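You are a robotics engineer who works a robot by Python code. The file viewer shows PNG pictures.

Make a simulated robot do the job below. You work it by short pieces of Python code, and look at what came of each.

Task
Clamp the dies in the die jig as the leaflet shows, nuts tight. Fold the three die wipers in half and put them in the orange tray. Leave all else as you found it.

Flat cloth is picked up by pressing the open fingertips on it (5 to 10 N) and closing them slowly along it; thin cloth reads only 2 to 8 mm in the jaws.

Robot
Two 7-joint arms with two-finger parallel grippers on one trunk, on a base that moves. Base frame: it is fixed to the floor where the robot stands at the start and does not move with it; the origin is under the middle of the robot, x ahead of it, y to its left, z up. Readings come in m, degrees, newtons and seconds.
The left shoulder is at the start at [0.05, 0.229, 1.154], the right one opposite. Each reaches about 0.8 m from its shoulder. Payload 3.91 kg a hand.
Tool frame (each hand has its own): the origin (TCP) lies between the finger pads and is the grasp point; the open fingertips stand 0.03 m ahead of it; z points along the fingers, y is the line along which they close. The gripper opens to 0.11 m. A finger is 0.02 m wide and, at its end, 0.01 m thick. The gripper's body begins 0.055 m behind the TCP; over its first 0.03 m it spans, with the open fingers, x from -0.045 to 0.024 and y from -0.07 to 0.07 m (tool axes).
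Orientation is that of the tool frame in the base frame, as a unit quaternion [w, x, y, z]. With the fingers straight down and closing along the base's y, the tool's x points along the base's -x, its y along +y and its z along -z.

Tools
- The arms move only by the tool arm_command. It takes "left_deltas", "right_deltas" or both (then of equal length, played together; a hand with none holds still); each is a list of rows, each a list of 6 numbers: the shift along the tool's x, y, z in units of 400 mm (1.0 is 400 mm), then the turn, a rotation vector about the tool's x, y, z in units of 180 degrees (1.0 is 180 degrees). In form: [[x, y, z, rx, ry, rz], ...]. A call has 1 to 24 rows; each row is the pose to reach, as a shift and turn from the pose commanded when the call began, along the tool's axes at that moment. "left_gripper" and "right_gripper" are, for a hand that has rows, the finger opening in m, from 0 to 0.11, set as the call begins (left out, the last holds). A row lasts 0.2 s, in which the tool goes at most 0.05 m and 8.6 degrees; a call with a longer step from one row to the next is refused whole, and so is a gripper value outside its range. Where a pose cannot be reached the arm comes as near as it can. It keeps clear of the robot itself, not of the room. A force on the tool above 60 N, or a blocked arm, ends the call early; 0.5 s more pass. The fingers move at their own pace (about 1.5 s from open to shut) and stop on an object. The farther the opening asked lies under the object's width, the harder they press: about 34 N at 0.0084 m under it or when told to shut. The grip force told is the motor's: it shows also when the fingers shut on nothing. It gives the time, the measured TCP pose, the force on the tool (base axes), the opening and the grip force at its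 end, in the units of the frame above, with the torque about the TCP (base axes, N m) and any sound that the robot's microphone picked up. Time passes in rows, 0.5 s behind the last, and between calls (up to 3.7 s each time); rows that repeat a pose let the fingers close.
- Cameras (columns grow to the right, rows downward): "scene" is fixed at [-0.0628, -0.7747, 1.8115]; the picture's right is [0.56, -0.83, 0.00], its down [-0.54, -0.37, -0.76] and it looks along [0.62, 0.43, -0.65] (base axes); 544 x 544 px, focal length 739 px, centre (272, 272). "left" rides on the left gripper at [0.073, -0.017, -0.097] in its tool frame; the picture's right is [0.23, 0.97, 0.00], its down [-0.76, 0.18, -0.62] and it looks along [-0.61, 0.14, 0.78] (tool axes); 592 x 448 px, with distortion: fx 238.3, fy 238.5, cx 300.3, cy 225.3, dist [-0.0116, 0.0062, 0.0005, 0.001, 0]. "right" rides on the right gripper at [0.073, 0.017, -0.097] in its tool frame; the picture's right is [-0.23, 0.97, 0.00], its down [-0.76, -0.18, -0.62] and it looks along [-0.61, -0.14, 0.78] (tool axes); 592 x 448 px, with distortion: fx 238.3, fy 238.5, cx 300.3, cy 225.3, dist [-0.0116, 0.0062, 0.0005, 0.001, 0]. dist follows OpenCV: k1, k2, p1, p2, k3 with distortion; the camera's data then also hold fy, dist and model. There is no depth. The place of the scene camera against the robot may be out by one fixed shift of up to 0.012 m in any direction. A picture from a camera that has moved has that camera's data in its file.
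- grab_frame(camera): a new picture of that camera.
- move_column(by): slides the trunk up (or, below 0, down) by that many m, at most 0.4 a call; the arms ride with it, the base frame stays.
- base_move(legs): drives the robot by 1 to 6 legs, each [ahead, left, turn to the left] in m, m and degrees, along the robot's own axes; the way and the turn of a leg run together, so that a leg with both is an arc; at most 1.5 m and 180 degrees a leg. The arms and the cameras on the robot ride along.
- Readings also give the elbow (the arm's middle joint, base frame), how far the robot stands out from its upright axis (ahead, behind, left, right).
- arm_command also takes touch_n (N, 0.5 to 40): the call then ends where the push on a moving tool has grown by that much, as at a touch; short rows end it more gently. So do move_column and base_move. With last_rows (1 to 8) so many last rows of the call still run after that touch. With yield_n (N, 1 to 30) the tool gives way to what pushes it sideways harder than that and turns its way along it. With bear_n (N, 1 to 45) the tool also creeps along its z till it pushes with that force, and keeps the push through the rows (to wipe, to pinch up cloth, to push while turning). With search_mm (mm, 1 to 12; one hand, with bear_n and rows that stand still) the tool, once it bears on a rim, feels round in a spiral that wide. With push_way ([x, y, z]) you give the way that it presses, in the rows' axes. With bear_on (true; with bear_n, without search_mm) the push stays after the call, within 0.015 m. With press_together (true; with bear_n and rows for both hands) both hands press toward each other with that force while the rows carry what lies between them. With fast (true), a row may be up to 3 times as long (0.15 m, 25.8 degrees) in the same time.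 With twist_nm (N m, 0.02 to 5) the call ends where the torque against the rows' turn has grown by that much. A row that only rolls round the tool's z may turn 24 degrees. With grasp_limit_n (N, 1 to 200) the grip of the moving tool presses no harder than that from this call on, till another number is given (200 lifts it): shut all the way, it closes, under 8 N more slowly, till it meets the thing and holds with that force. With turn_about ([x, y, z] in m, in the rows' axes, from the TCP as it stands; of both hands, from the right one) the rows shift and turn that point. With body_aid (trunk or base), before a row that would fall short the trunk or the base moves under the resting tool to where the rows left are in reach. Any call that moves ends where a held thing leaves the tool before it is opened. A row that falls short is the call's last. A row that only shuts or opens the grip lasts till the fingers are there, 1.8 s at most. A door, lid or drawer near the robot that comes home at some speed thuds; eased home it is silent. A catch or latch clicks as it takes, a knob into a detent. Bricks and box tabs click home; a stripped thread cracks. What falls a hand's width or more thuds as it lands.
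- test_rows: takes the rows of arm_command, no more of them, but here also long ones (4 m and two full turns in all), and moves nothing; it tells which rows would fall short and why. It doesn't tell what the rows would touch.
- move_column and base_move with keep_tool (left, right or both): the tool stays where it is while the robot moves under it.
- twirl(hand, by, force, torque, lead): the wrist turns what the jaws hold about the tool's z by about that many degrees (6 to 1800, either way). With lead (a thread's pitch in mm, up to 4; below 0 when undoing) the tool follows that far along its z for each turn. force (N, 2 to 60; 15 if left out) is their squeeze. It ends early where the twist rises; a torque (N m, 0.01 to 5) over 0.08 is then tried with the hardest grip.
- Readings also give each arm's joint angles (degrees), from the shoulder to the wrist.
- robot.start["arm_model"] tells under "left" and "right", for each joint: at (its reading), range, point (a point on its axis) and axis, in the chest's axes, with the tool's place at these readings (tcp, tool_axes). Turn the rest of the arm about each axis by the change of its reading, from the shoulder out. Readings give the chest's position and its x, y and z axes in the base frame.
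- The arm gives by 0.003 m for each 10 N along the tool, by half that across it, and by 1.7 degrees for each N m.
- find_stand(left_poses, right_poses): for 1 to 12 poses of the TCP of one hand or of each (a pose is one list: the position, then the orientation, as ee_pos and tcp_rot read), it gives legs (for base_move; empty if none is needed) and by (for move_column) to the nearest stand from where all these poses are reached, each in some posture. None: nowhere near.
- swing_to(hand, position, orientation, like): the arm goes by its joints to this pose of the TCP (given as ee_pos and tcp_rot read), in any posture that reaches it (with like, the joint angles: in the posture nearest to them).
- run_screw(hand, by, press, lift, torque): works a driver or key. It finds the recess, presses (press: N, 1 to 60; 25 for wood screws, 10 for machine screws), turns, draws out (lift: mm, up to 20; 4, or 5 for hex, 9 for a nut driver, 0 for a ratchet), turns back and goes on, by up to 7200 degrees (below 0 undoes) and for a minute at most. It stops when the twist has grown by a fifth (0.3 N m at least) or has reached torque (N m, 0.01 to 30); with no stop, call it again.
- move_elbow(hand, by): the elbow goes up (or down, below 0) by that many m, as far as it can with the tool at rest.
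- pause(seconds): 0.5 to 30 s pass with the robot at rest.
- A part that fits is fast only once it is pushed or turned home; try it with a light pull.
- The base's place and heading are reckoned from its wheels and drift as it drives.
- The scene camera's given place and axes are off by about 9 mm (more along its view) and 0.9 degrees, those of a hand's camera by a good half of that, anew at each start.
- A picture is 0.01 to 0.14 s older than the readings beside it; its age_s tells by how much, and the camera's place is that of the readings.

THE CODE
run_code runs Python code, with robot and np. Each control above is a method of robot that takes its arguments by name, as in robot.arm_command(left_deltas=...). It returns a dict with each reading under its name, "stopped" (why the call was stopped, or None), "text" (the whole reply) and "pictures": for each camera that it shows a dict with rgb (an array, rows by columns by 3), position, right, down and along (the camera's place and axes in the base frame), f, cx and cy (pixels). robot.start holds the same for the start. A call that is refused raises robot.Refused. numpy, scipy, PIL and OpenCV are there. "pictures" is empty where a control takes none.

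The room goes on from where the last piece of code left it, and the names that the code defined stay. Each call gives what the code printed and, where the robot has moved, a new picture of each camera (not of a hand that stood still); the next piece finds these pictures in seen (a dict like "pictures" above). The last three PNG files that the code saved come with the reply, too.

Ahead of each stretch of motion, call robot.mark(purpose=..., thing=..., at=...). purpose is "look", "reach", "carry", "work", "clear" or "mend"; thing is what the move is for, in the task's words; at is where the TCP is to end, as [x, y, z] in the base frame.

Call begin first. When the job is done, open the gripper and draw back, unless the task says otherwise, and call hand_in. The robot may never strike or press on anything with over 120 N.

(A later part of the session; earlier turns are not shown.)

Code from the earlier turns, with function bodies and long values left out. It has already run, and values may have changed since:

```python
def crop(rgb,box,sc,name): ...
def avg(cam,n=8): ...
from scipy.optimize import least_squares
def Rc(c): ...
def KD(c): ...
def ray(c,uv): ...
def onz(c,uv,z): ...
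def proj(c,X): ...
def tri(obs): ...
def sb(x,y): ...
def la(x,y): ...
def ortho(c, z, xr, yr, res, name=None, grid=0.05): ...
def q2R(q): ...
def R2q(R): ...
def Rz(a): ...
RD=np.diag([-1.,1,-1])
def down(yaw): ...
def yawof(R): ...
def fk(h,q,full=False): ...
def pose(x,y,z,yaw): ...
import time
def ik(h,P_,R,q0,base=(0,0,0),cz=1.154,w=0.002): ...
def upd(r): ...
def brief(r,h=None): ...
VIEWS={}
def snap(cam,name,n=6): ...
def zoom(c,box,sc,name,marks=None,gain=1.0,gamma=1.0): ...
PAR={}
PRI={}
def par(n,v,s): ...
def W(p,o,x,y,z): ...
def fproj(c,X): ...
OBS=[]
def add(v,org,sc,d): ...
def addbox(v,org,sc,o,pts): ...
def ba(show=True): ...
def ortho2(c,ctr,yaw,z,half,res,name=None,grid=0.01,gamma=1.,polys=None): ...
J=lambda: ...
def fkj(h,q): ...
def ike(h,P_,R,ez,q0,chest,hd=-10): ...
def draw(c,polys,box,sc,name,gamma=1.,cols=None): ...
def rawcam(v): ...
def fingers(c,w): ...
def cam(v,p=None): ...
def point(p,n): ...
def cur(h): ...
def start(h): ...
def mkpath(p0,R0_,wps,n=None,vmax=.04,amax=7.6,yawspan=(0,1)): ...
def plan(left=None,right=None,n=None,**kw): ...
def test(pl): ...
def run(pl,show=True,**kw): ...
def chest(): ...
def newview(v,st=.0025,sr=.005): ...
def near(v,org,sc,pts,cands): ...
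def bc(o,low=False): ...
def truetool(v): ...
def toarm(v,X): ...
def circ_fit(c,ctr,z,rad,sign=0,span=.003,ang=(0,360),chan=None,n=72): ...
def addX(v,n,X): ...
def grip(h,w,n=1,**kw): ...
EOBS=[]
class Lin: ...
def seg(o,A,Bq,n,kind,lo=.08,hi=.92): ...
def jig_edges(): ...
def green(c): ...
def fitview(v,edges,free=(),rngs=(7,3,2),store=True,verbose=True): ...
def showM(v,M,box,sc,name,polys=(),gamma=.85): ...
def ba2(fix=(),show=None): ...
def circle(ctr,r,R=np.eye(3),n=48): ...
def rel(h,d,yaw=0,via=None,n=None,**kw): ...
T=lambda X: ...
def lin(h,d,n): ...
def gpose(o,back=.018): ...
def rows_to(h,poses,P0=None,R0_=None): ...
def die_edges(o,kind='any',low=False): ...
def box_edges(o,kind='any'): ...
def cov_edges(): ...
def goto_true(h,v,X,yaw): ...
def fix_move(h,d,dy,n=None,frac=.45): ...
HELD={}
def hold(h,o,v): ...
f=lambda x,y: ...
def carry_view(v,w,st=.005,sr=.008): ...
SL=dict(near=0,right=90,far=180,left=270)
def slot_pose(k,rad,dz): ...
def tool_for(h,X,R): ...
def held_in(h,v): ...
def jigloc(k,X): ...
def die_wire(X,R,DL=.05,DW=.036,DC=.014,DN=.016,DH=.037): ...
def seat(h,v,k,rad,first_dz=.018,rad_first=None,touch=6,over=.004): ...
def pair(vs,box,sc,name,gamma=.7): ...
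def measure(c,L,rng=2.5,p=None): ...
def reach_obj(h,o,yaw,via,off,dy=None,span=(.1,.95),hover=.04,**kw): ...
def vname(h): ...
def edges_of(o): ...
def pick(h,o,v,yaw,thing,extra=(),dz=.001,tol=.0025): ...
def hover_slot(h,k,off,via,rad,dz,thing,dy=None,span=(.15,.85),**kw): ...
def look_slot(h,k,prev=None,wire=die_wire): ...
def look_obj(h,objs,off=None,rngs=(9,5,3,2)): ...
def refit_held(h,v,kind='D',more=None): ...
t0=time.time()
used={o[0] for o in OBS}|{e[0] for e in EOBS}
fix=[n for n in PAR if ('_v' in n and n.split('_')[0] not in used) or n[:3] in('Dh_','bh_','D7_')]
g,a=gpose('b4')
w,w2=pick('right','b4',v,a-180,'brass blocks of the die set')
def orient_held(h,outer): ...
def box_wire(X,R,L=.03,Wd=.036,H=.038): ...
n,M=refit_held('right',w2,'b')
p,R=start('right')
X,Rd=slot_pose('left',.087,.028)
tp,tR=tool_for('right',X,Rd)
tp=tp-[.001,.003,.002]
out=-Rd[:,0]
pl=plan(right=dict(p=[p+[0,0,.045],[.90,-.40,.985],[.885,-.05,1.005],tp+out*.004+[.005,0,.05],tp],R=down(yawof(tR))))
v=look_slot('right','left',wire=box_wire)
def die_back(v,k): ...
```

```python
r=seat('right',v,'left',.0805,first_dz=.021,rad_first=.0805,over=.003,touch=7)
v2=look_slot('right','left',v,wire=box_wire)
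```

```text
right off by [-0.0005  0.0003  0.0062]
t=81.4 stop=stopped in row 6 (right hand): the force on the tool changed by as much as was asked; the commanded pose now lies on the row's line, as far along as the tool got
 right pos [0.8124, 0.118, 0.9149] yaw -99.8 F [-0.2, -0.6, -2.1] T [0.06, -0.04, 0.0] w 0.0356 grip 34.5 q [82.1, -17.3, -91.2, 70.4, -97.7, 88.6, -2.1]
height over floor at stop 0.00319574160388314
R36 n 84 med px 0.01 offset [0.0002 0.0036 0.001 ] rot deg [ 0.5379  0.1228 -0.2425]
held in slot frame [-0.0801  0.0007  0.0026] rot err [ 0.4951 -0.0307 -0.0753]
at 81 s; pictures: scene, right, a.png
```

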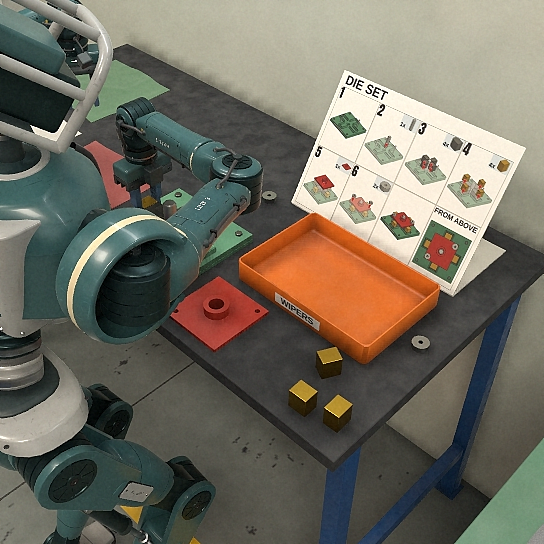

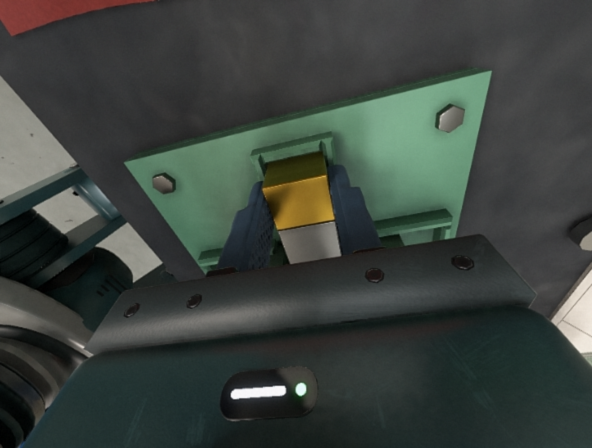

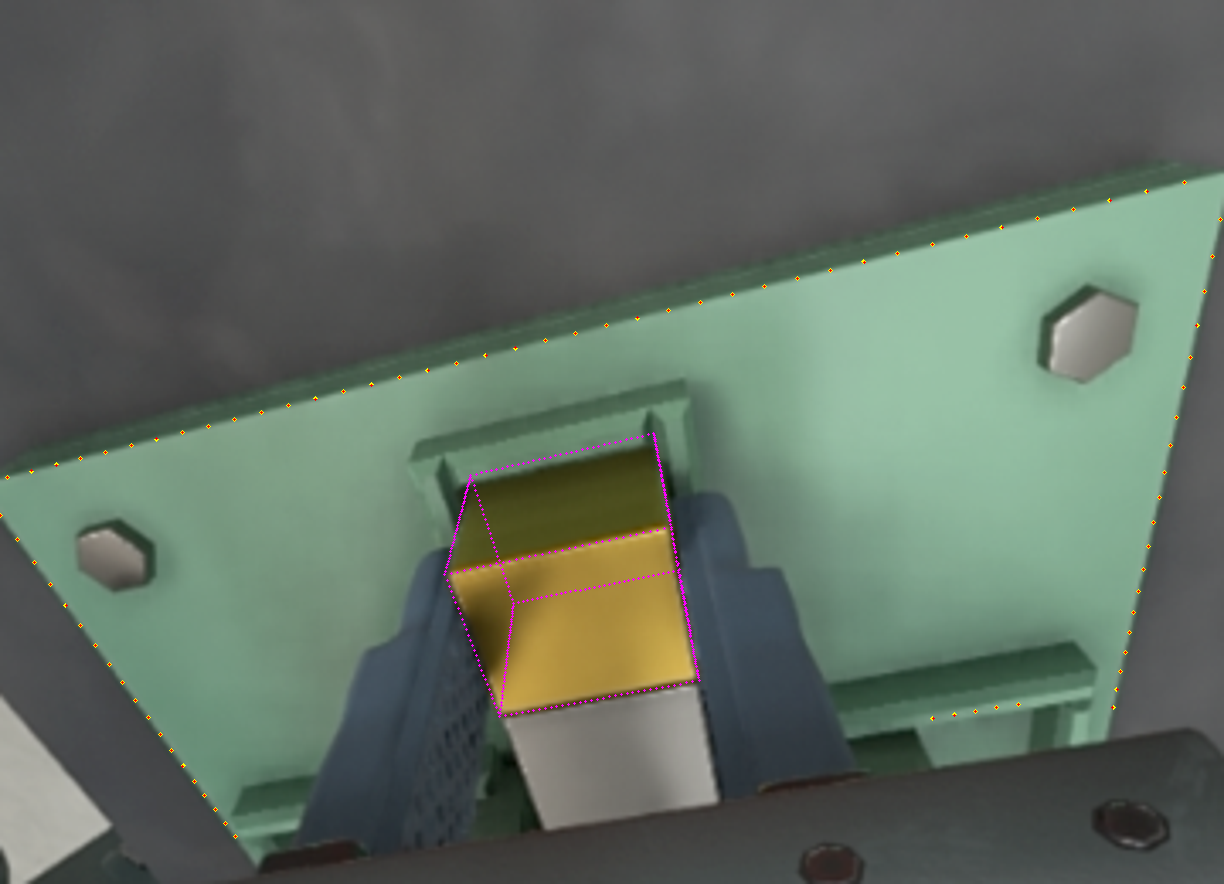

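```python
TH='brass blocks of the die set'
robot.mark(purpose='clear',thing=TH,at=[.812,.118,.99])
grip('right',.05)
p,R=start('right'); g,a=gpose('b3'); offR=np.array([.003,.0045,.001])
pl=plan(right=dict(p=[p+[0,0,.065],[.775,.02,1.005],g-offR+[.02,.07,.085],g-offR+[0,0,.04]],R=down(a-180)))
t=test(pl); assert 'every row' in t; print([np.round(a_,3).tolist() for a_,b in pl['right']])
robot.mark(purpose='reach',thing=TH,at=[float(x) for x in g-offR])
run(pl); v=look_obj('right',['b3','b2'],offR,rngs=(12,7,3,2)); print(goto_true('right',v,g,a-180))
```

```text
t=82.0 stop=None
 right pos [0.8124, 0.1181, 0.9149] yaw -99.8 F [0.1, -0.3, -0.2] T [0.04, 0.02, 0.01] w 0.0497 grip 0.1 q [82.1, -17.3, -91.2, 70.4, -97.7, 88.6, -2.1]
18 rows: every row is in reach
[[0.812, 0.118, 0.936], [0.812, 0.118, 0.98], [0.799, 0.083, 0.998], [0.784, 0.044, 1.004], [0.769, 0.003, 1.005], [0.753, -0.037, 1.004], [0.737, -0.077, 1.003], [0.721, -0.117, 1.002], [0.706, -0.157, 1.0], [0.69, -0.197, 0.998], [0.674, -0.237, 0.995], [0.659, -0.278, 0.992], [0.644, -0.318, 0.989], [0.629, -0.358, 0.984], [0.616, -0.399, 0.978], [0.605, -0.436, 0.96], [0.599, -0.459, 0.942], [0.596, -0.468, 0.933]]
t=86.1 stop=None
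 right pos [0.5954, -0.4682, 0.9336] yaw -97.3 F [0.3, 0.2, 0.0] T [-0.03, 0.05, 0.0] w 0.0497 grip 0.1 q [74.0, 107.8, -84.2, 130.3, -92.5, 79.8, -69.7]
R37 n 80 med px 0.1 offset [ 0.0046  0.005  -0.0004] rot deg [ 0.5247  0.0326 -0.083 ]
(array([-0.0007, -0.0004, -0.0393]), np.float64(-0.05507616524062087))
at 86 s; pictures: scene, right, a.png
```

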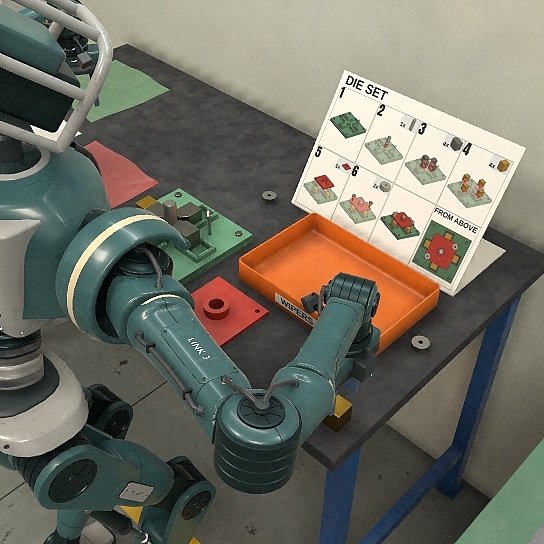

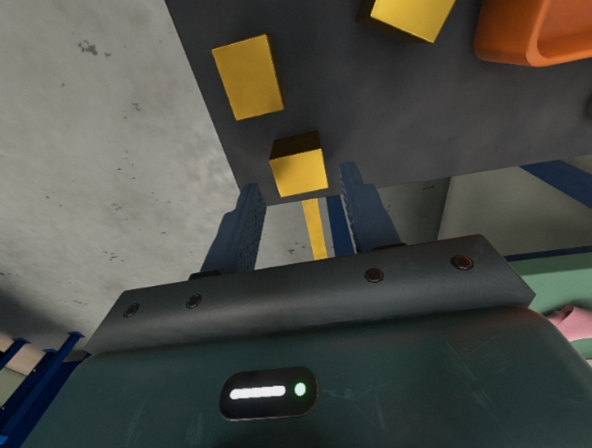

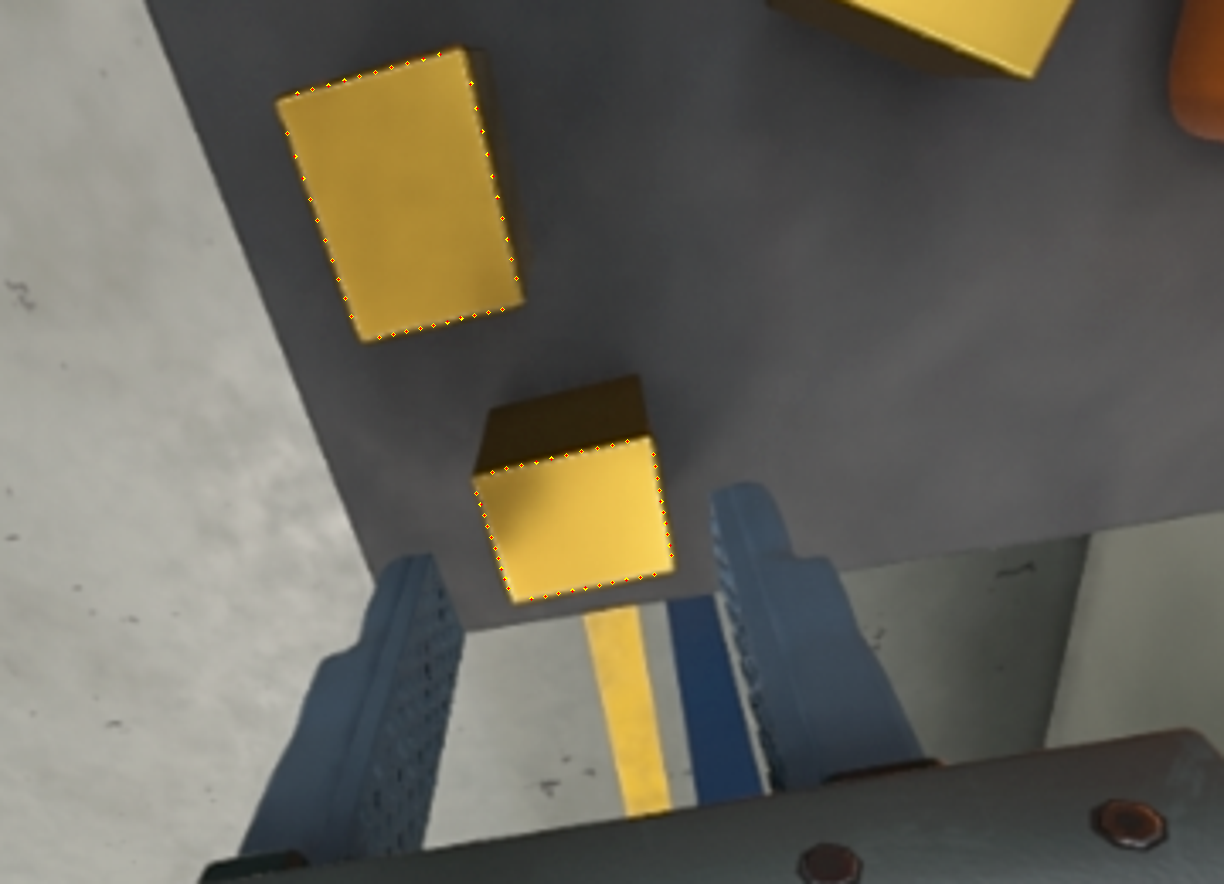

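```python
def square_held(h,outer):
    t,Rh=HELD[h]; HELD[h]=(np.array([t[0],0,t[2]]),RD if outer else RD@Rz(180)); print('held',HELD[h][0])
_ls=look_slot
w,w2=pick('right','b3',v,a-180,TH,extra=edges_of('b2')); square_held('right',False)
p,R=start('right')
look_slot.__defaults__=(None,box_wire)
v=hover_slot('right','right',np.array([.0005,.0035,.0016]),lambda tp,out:[p+[0,0,.05],[.655,-.33,.975],tp+out*.03+[-.008,0,.035]],.087,.028,TH)
die_back(v,'right')
```

```text
t=87.2 stop=None
 right pos [0.5955, -0.4686, 0.8949] yaw -97.3 F [-0.1, -0.2, -0.1] T [0.02, -0.02, 0.0] w 0.0497 grip 0.1 q [70.1, 105.8, -89.0, 128.9, -97.6, 72.7, -68.4]
R38 n 80 med px 0.22 offset [0.0046 0.0056 0.0004] rot deg [ 0.4462 -0.1348  0.0254]
in tool [-0.0007 -0.0008  0.0004] -0.16400929692014188
t=88.0 stop=None
 right pos [0.5952, -0.4687, 0.8948] yaw -97.3 F [-0.4, -0.1, 0.2] T [0.02, 0.09, 0.01] w 0.0356 grip 33.7 q [70.1, 105.8, -89.0, 128.9, -97.6, 72.9, -68.4]
held [-0.001   0.      0.0484]
14 rows: every row is in reach
[[0.595, -0.469, 0.916], [0.599, -0.459, 0.954], [0.616, -0.422, 0.966], [0.632, -0.382, 0.972], [0.649, -0.343, 0.975], [0.667, -0.304, 0.975], [0.684, -0.265, 0.975], [0.702, -0.225, 0.975], [0.719, -0.186, 0.975], [0.737, -0.147, 0.975], [0.755, -0.108, 0.975], [0.772, -0.069, 0.973], [0.78, -0.051, 0.951], [0.783, -0.045, 0.94]]
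t=91.4 stop=None
 right pos [0.7825, -0.0448, 0.9393] yaw -100.1 F [0.0, -0.3, -3.6] T [0.02, 0.01, 0.01] w 0.0356 grip 33.8 q [80.1, 13.6, -84.7, 105.2, -98.5, 95.7, 0.9]
R40 n 96 med px 0.11 offset [0.0002 0.0029 0.0009] rot deg [ 0.7709  0.0176 -0.0951]
held in slot frame [-0.0866  0.0007  0.0268] rot err [ 0.4622  0.2086 -0.2829]
right die back [-0.0648 -0.0007  0.    ] yaw 0.33764005635066496 n 45
at 91 s; pictures: scene, right, b.png, a.png
```

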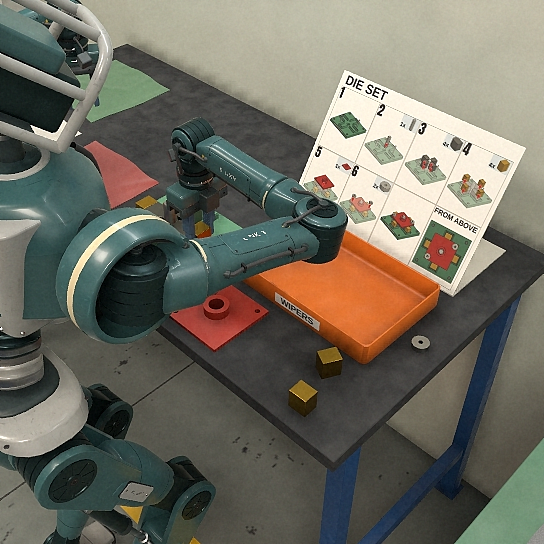

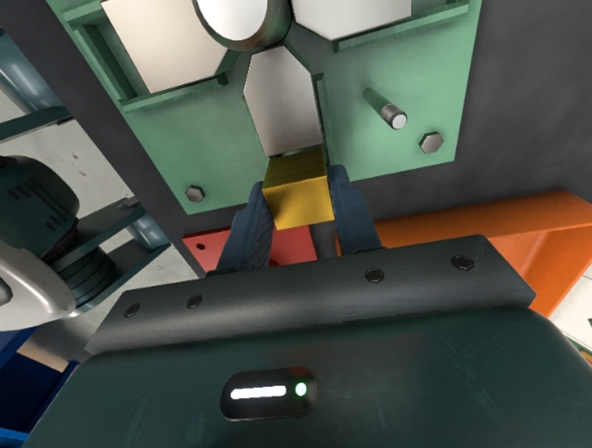

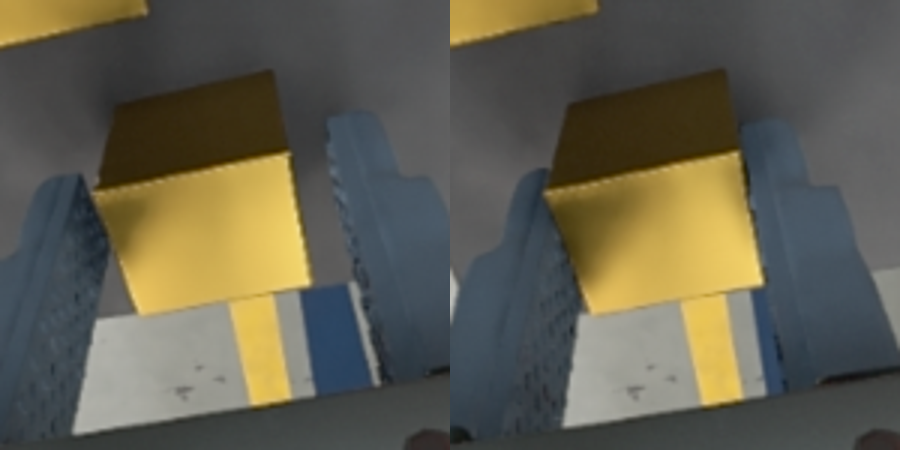

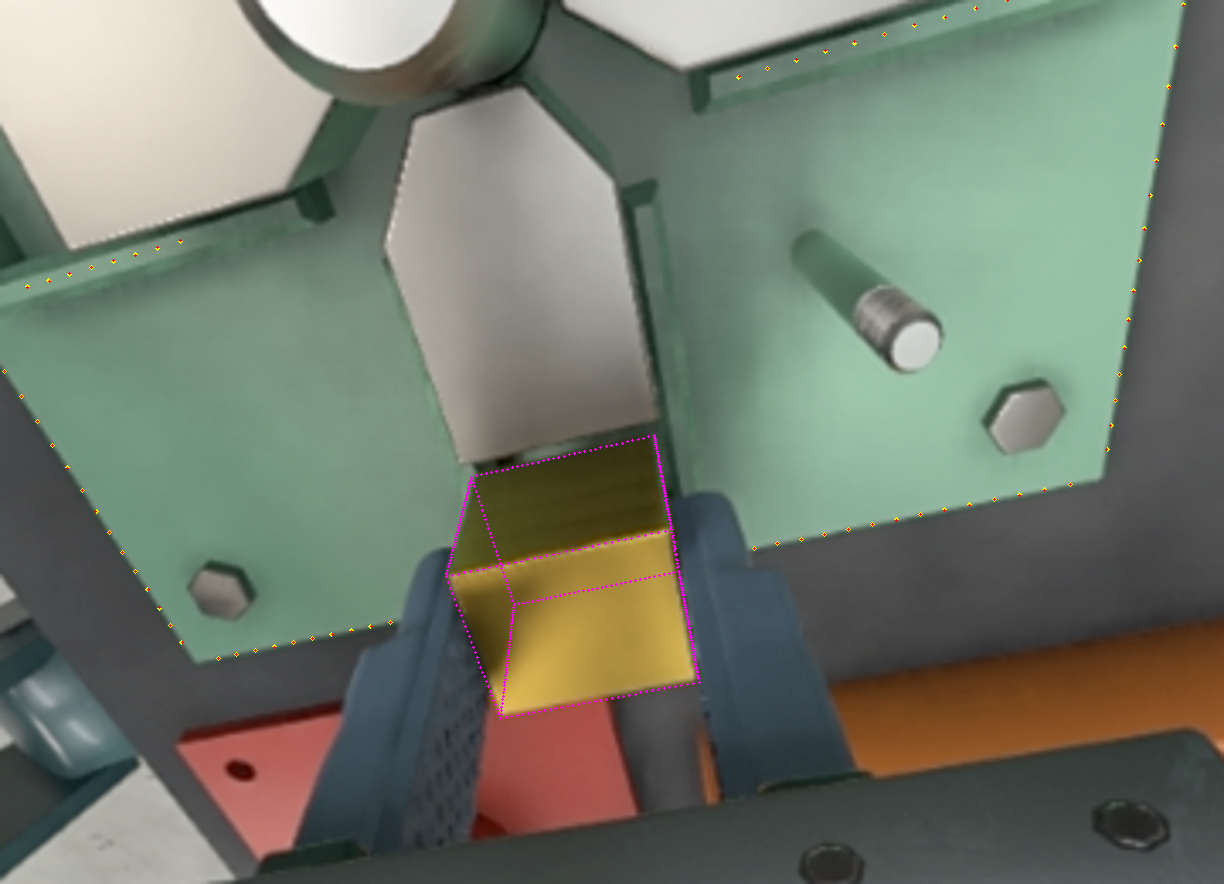

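```python
r=seat('right',v,'right',.0805,first_dz=.022,rad_first=.0805,over=.002,touch=7)
v2=look_slot('right','right',v)
```

```text
right off by [ 0.0002 -0.0001  0.0031]
t=93.7 stop=stopped in row 6 (right hand): the force on the tool changed by as much as was asked; the commanded pose now lies on the row's line, as far along as the tool got
 right pos [0.7846, -0.0397, 0.9141] yaw -99.7 F [-0.3, -0.2, -2.5] T [-0.01, -0.01, 0.0] w 0.0356 grip 33.9 q [77.8, 12.9, -86.8, 103.6, -101.3, 93.2, -0.3]
height over floor at stop 0.0010573274877377914
R41 n 86 med px 0.09 offset [0.0005 0.0032 0.0012] rot deg [ 0.6609  0.0535 -0.0775]
held in slot frame [-0.0808 -0.0007  0.0019] rot err [0.6015 0.3011 0.2192]
at 94 s; pictures: scene, right, a.png
```

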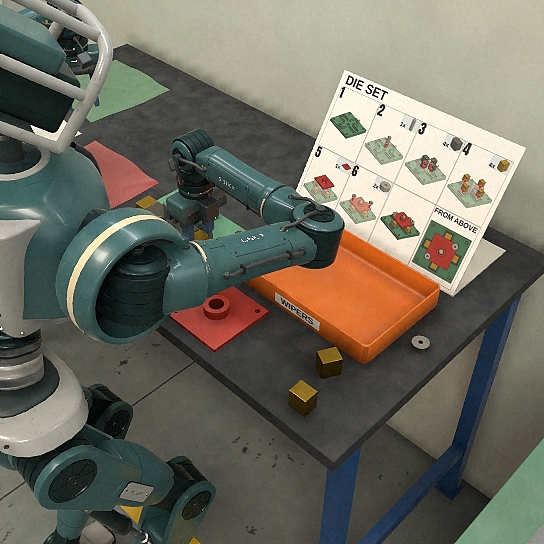

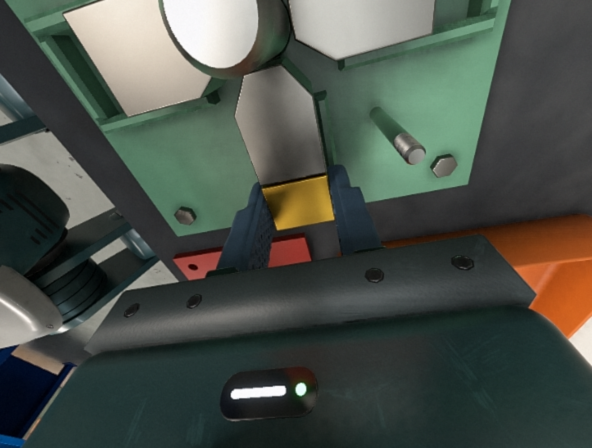

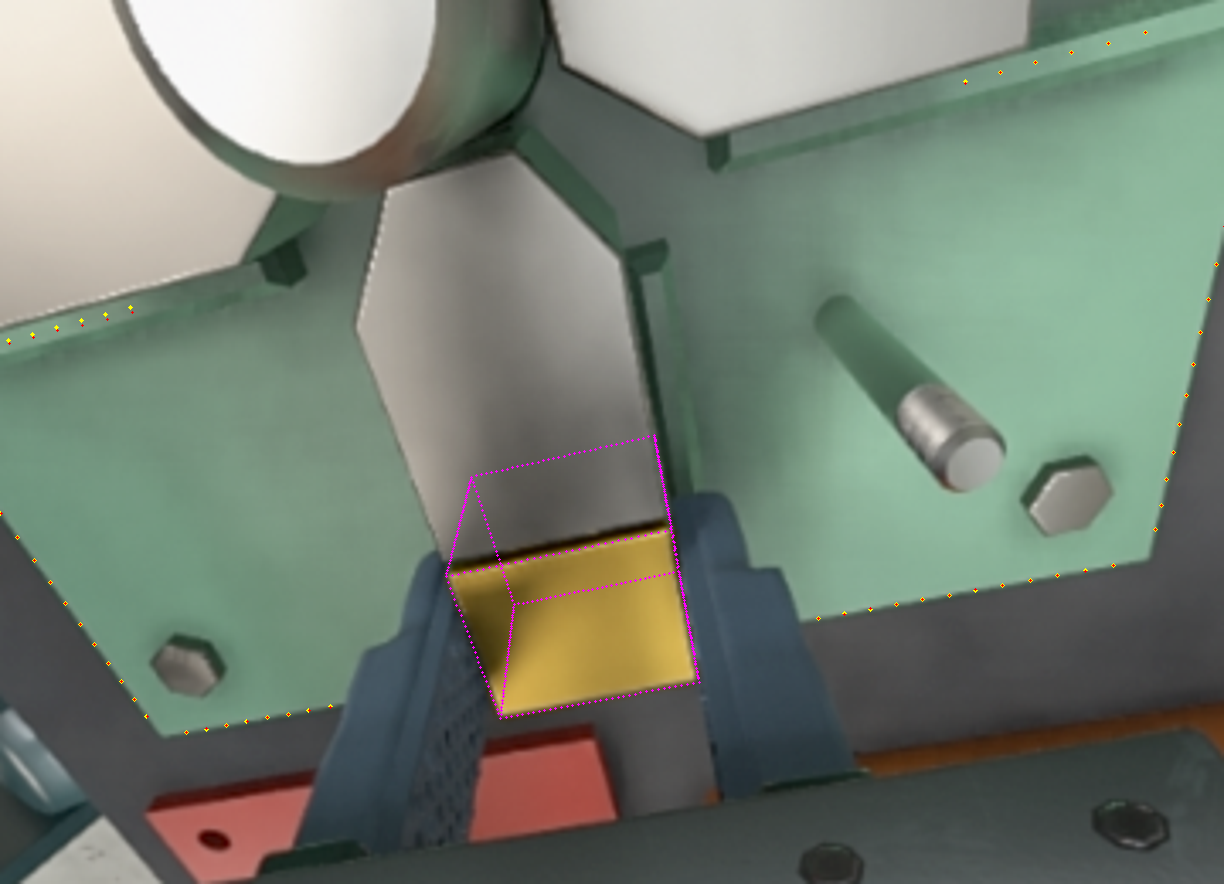

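```python
robot.mark(purpose='clear',thing=TH,at=[.785,-.04,.98])
grip('right',.048)
p,R=start('right'); g,a=gpose('b1'); offR=np.array([.003,.0045,.0005])
pl=plan(right=dict(p=[p+[0,0,.05],[.755,-.14,.98],g-offR+[.012,.04,.075],g-offR+[0,0,.042]],R=down(a-180)))
t=test(pl); assert 'every row' in t
robot.mark(purpose='reach',thing=TH,at=[float(x) for x in g-offR])
run(pl); v=look_obj('right',['b1','b2'],offR,rngs=(12,7,3,2)); print(goto_true('right',v,g,a-180))
im=ortho2(cam(v),g,a-180,.896,.07,.00025,'b.png')
```

```text
t=94.2 stop=None
 right pos [0.7848, -0.0396, 0.9142] yaw -99.7 F [0.3, 0.1, 0.1] T [-0.02, 0.05, 0.0] w 0.0475 grip 0.0 q [77.8, 12.9, -86.8, 103.6, -101.3, 93.2, -0.3]
12 rows: every row is in reach
t=97.2 stop=None
 right pos [0.679, -0.4025, 0.9346] yaw -127.3 F [-0.1, -0.1, 0.1] T [0.0, -0.01, -0.01] w 0.0475 grip 0.1 q [69.4, 86.3, -75.2, 127.3, -94.3, 86.0, -21.8]
R42 n 47 med px 0.14 offset [ 0.0036  0.0051 -0.    ] rot deg [0.1322 0.0013 0.4312]
(array([ 0.0002, -0.0001, -0.0406]), np.float64(-0.596533605959678))
at 97 s; pictures: scene, right, a.png, b.png
```

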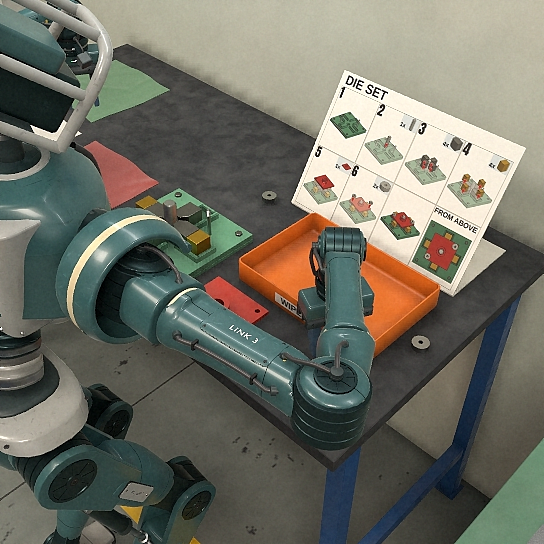

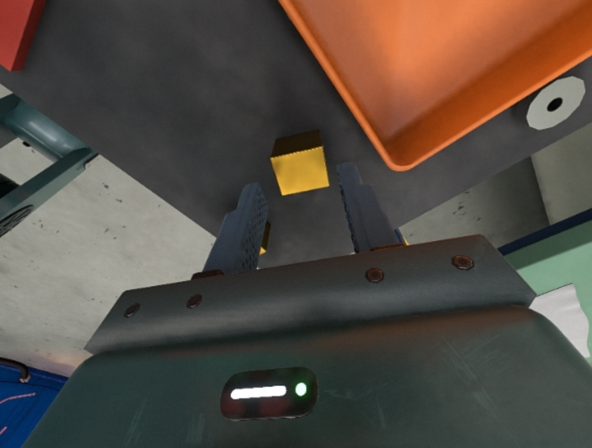

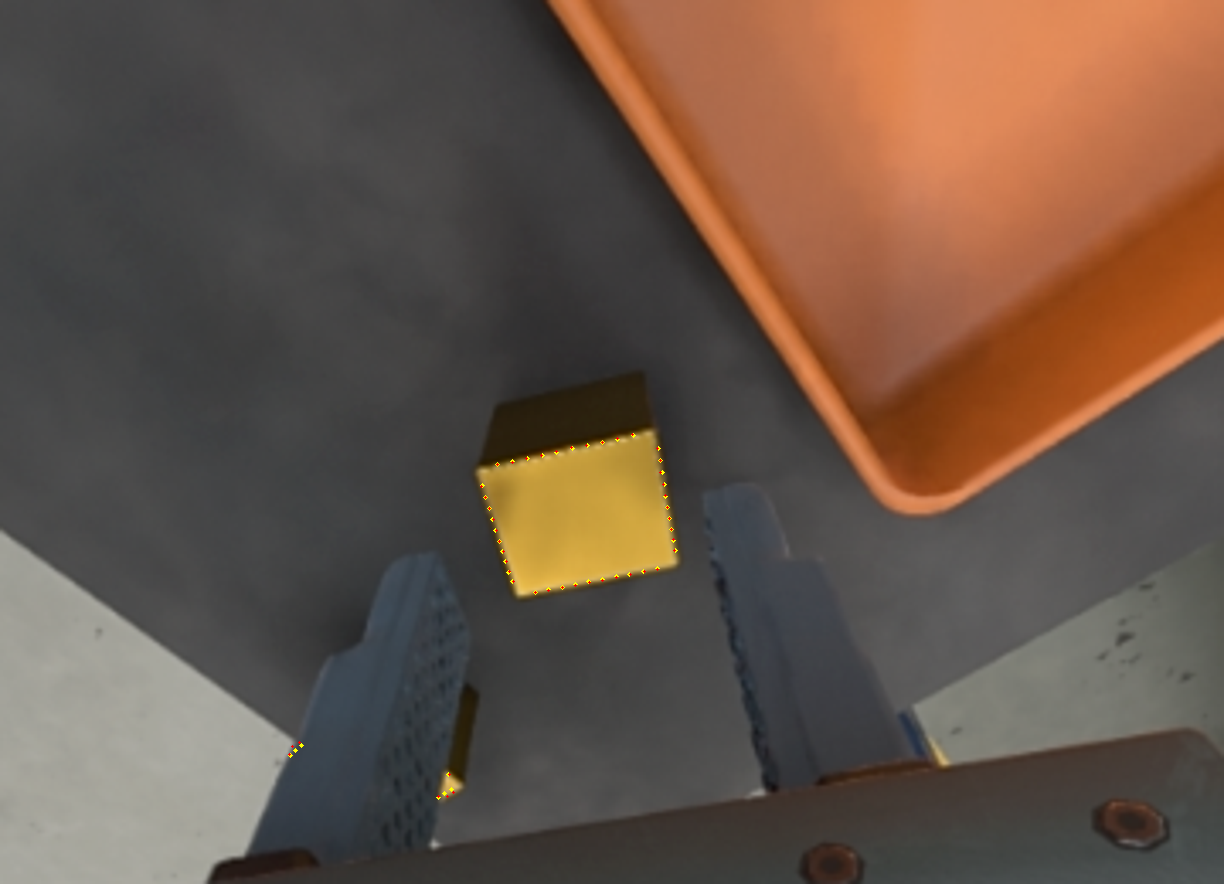

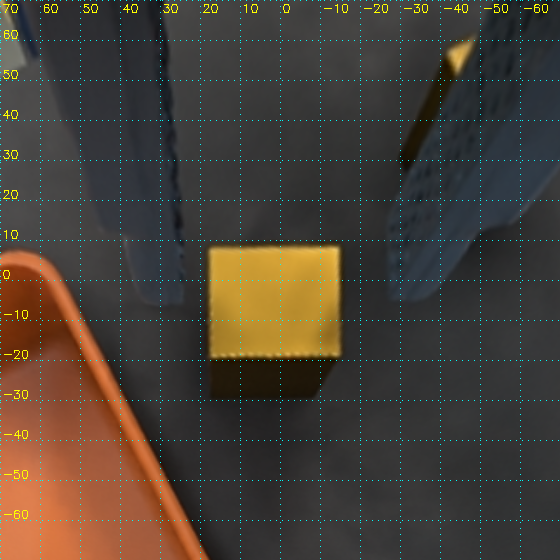

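```python
fitview(v,edges_of('b1'),rngs=(2,))
w,w2=pick('right','b1',v,a-180,TH); square_held('right',True)
p,R=start('right')
v=hover_slot('right','far',np.array([.0015,.0018,.002]),lambda tp,out:[p+[0,0,.055],[.76,-.26,.985],[.875,-.05,.995],tp+out*.004+[0,-.006,.04]],.087,.028,TH,span=(.1,.8))
```

```text
R42 n 40 med px 0.13 offset [ 0.0034  0.0051 -0.0002] rot deg [ 0.1538 -0.1049 -0.0524]
t=98.3 stop=None
 right pos [0.6795, -0.4023, 0.8952] yaw -127.7 F [0.0, -0.2, 0.0] T [0.02, -0.01, 0.0] w 0.0475 grip 0.2 q [64.7, 85.1, -78.4, 125.9, -99.6, 80.1, -20.9]
R43 n 40 med px 0.11 offset [0.0042 0.0048 0.001 ] rot deg [ 1.0746 -0.1233 -0.1932]
in tool [-0.0006 -0.0007  0.0013] 0.44332456496198347
t=99.1 stop=None
 right pos [0.6793, -0.402, 0.8951] yaw -127.7 F [-0.5, -0.2, 0.2] T [0.06, 0.0, 0.01] w 0.0356 grip 34.1 q [64.7, 85.1, -78.4, 126.0, -99.7, 80.1, -20.8]
held [-0.0016  0.      0.0493]
15 rows: every row is in reach
[[0.68, -0.402, 0.917], [0.683, -0.397, 0.958], [0.703, -0.362, 0.971], [0.724, -0.325, 0.978], [0.745, -0.287, 0.982], [0.766, -0.25, 0.986], [0.787, -0.214, 0.989], [0.81, -0.178, 0.991], [0.833, -0.142, 0.993], [0.854, -0.104, 0.994], [0.871, -0.065, 0.995], [0.881, -0.023, 0.993], [0.888, 0.018, 0.982], [0.886, 0.025, 0.953], [0.884, 0.026, 0.94]]
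t=102.6 stop=None
 right pos [0.8831, 0.026, 0.9402] yaw 170.0 F [0.0, 0.1, -3.2] T [-0.01, 0.01, 0.01] w 0.0356 grip 34.1 q [82.2, -5.2, -83.8, 70.0, -99.7, 93.6, 74.4]
R45 n 84 med px 0.03 offset [0.002  0.0031 0.0018] rot deg [ 0.4906 -0.2109 -0.0281]
held in slot frame [-0.0866 -0.0021  0.0278] rot err [ 0.6049 -0.2207 -0.0618]
at 103 s; pictures: scene, right, b.png, a.png
```

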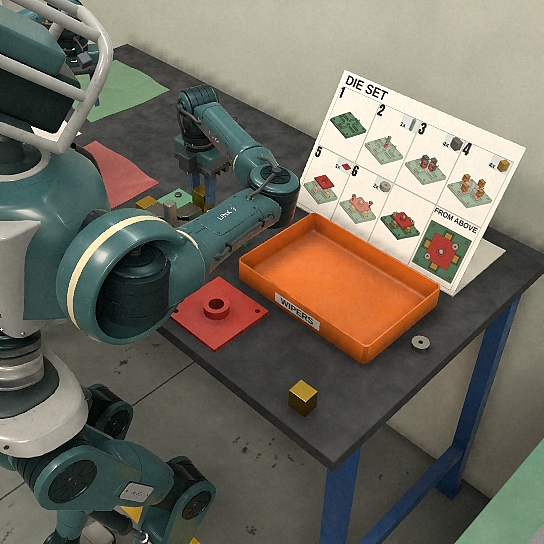

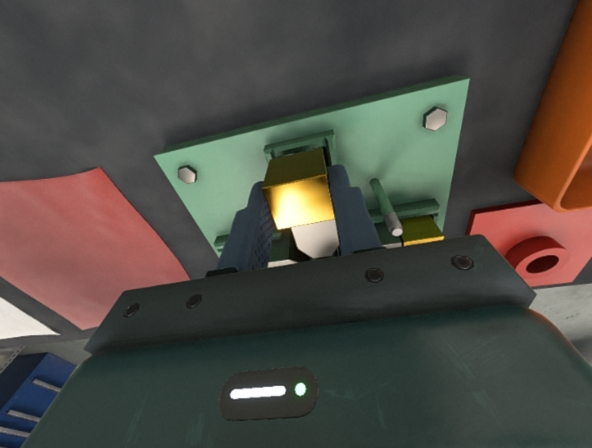

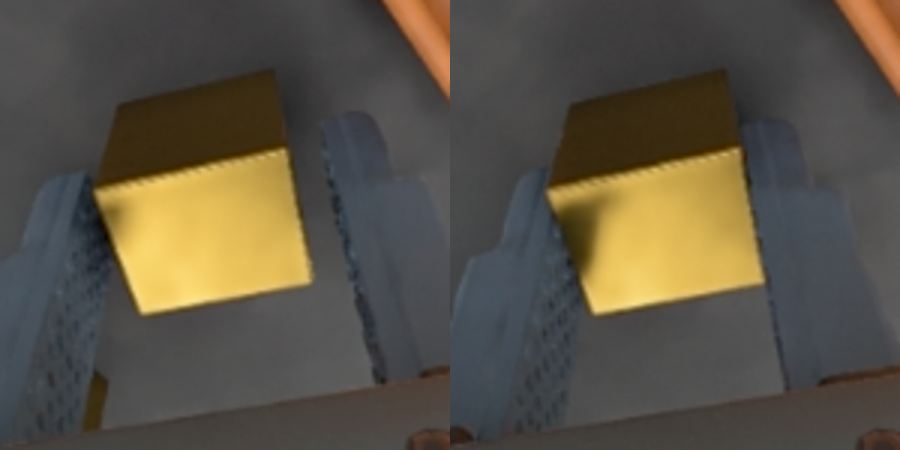

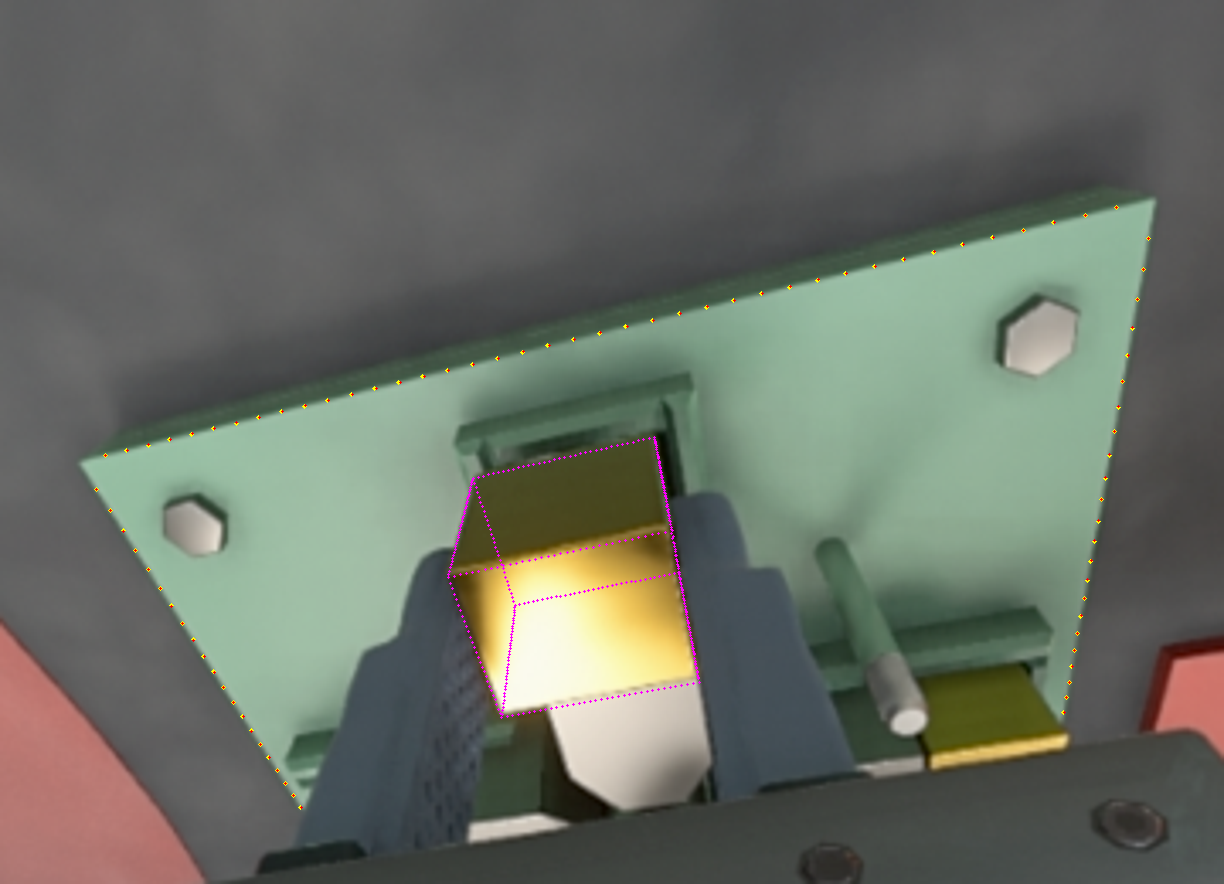

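```python
HELD['right']=(np.array([-.0005,0,.0485]),RD)
r=seat('right',v,'far',.0804,first_dz=.022,rad_first=.0802,over=.002,touch=7)
v2=look_slot('right','far',v)
```

```text
right off by [-0.0002  0.0001  0.0051]
t=104.8 stop=stopped in row 6 (right hand): the force on the tool changed by as much as was asked; the commanded pose now lies on the row's line, as far along as the tool got
 right pos [0.876, 0.0249, 0.9148] yaw 170.1 F [0.3, -0.3, -2.1] T [0.0, 0.0, 0.0] w 0.0356 grip 33.8 q [79.8, -4.4, -85.7, 71.6, -101.3, 91.4, 75.4]
height over floor at stop 0.0030686737929725982
R46 n 78 med px 0.03 offset [0.0023 0.003  0.0017] rot deg [ 0.5061 -0.1536 -0.0813]
held in slot frame [-0.0813  0.0002  0.003 ] rot err [ 0.6102 -0.2782 -0.0013]
at 105 s; pictures: scene, right, a.png
```

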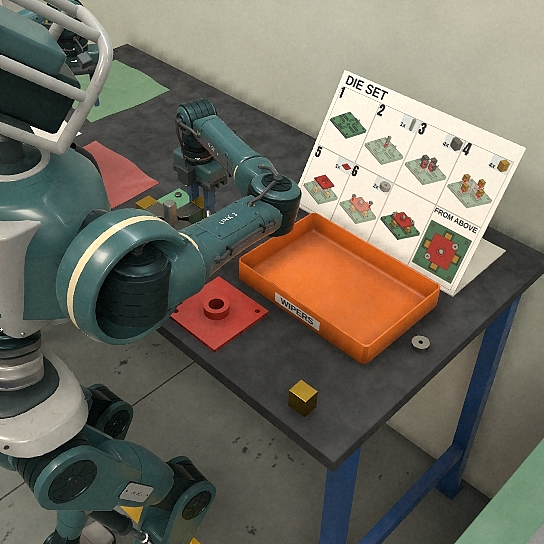

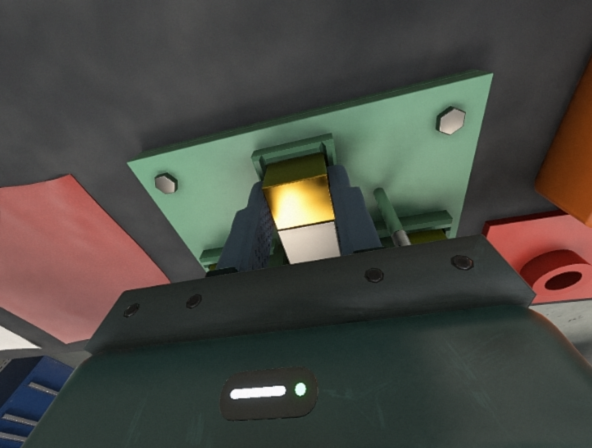

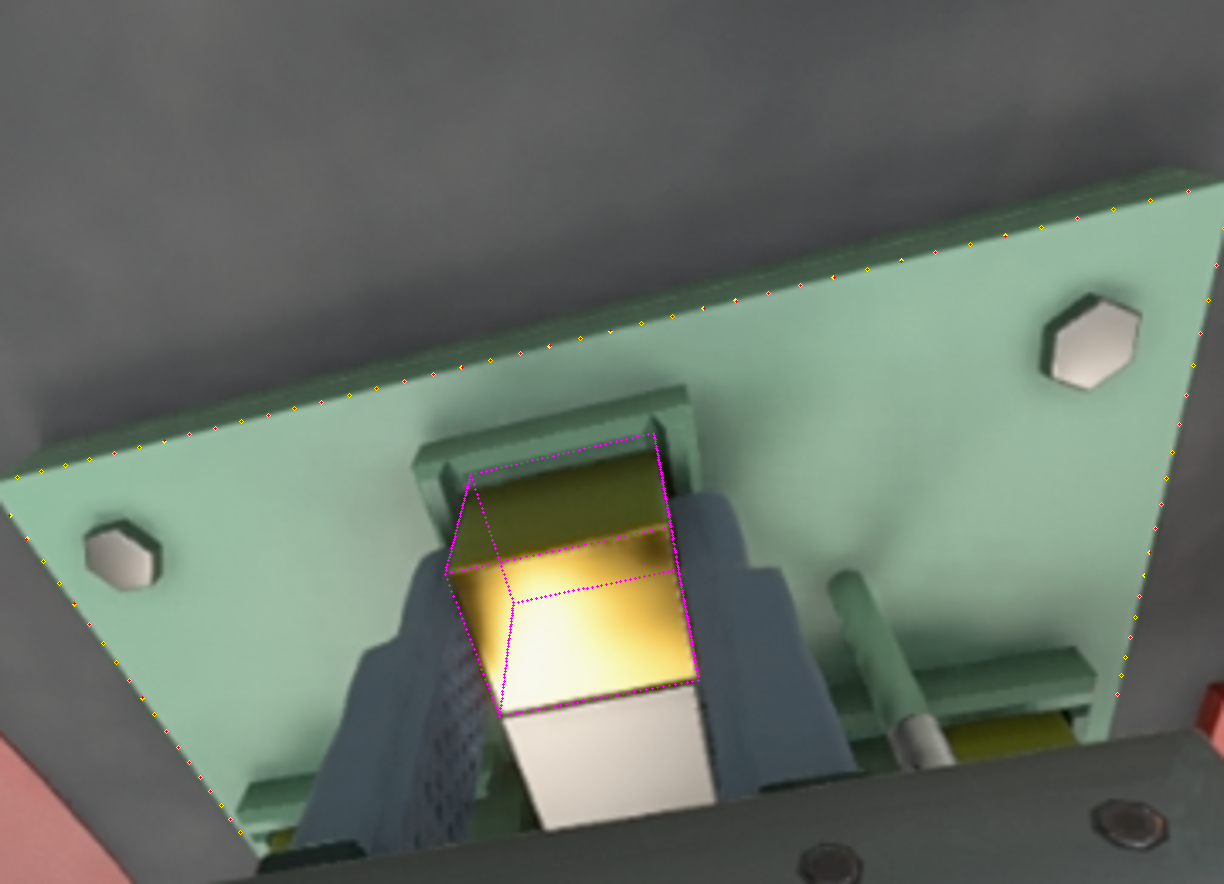

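```python
robot.mark(purpose='clear',thing=TH,at=[.876,.02,.985])
grip('right',.048)
p,R=start('right'); g,a=gpose('b2'); offR=np.array([.0035,.0045,.0005])
pl=plan(right=dict(p=[p+[0,0,.06],[.83,-.08,.995],g-offR+[.04,.04,.07],g-offR+[0,0,.04]],R=down(a-180)))
t=test(pl); assert 'every row' in t
robot.mark(purpose='reach',thing=TH,at=[float(x) for x in g-offR])
run(pl); v=look_obj('right',['b2'],offR,rngs=(12,7,3,2)); print(goto_true('right',v,g,a-180))
```

```text
t=105.4 stop=None
 right pos [0.8761, 0.0249, 0.9149] yaw 170.1 F [-0.1, -0.3, -0.2] T [0.05, -0.02, 0.0] w 0.0475 grip 0.1 q [79.8, -4.4, -85.8, 71.6, -101.3, 91.4, 75.4]
16 rows: every row is in reach
t=109.0 stop=None
 right pos [0.5886, -0.4068, 0.9333] yaw 171.2 F [0.1, 0.0, 0.0] T [0.01, 0.02, 0.01] w 0.0475 grip 0.1 q [68.9, 105.9, -79.6, 141.3, -94.5, 79.3, 35.2]
R47 n 34 med px 0.16 offset [-0.0162  0.0051 -0.0138] rot deg [ -0.0169 -27.4041  -0.1954]
(array([ 0.0208, -0.0003, -0.0256]), np.float64(1.3590039714622435))
at 109 s; pictures: scene, right, a.png
```

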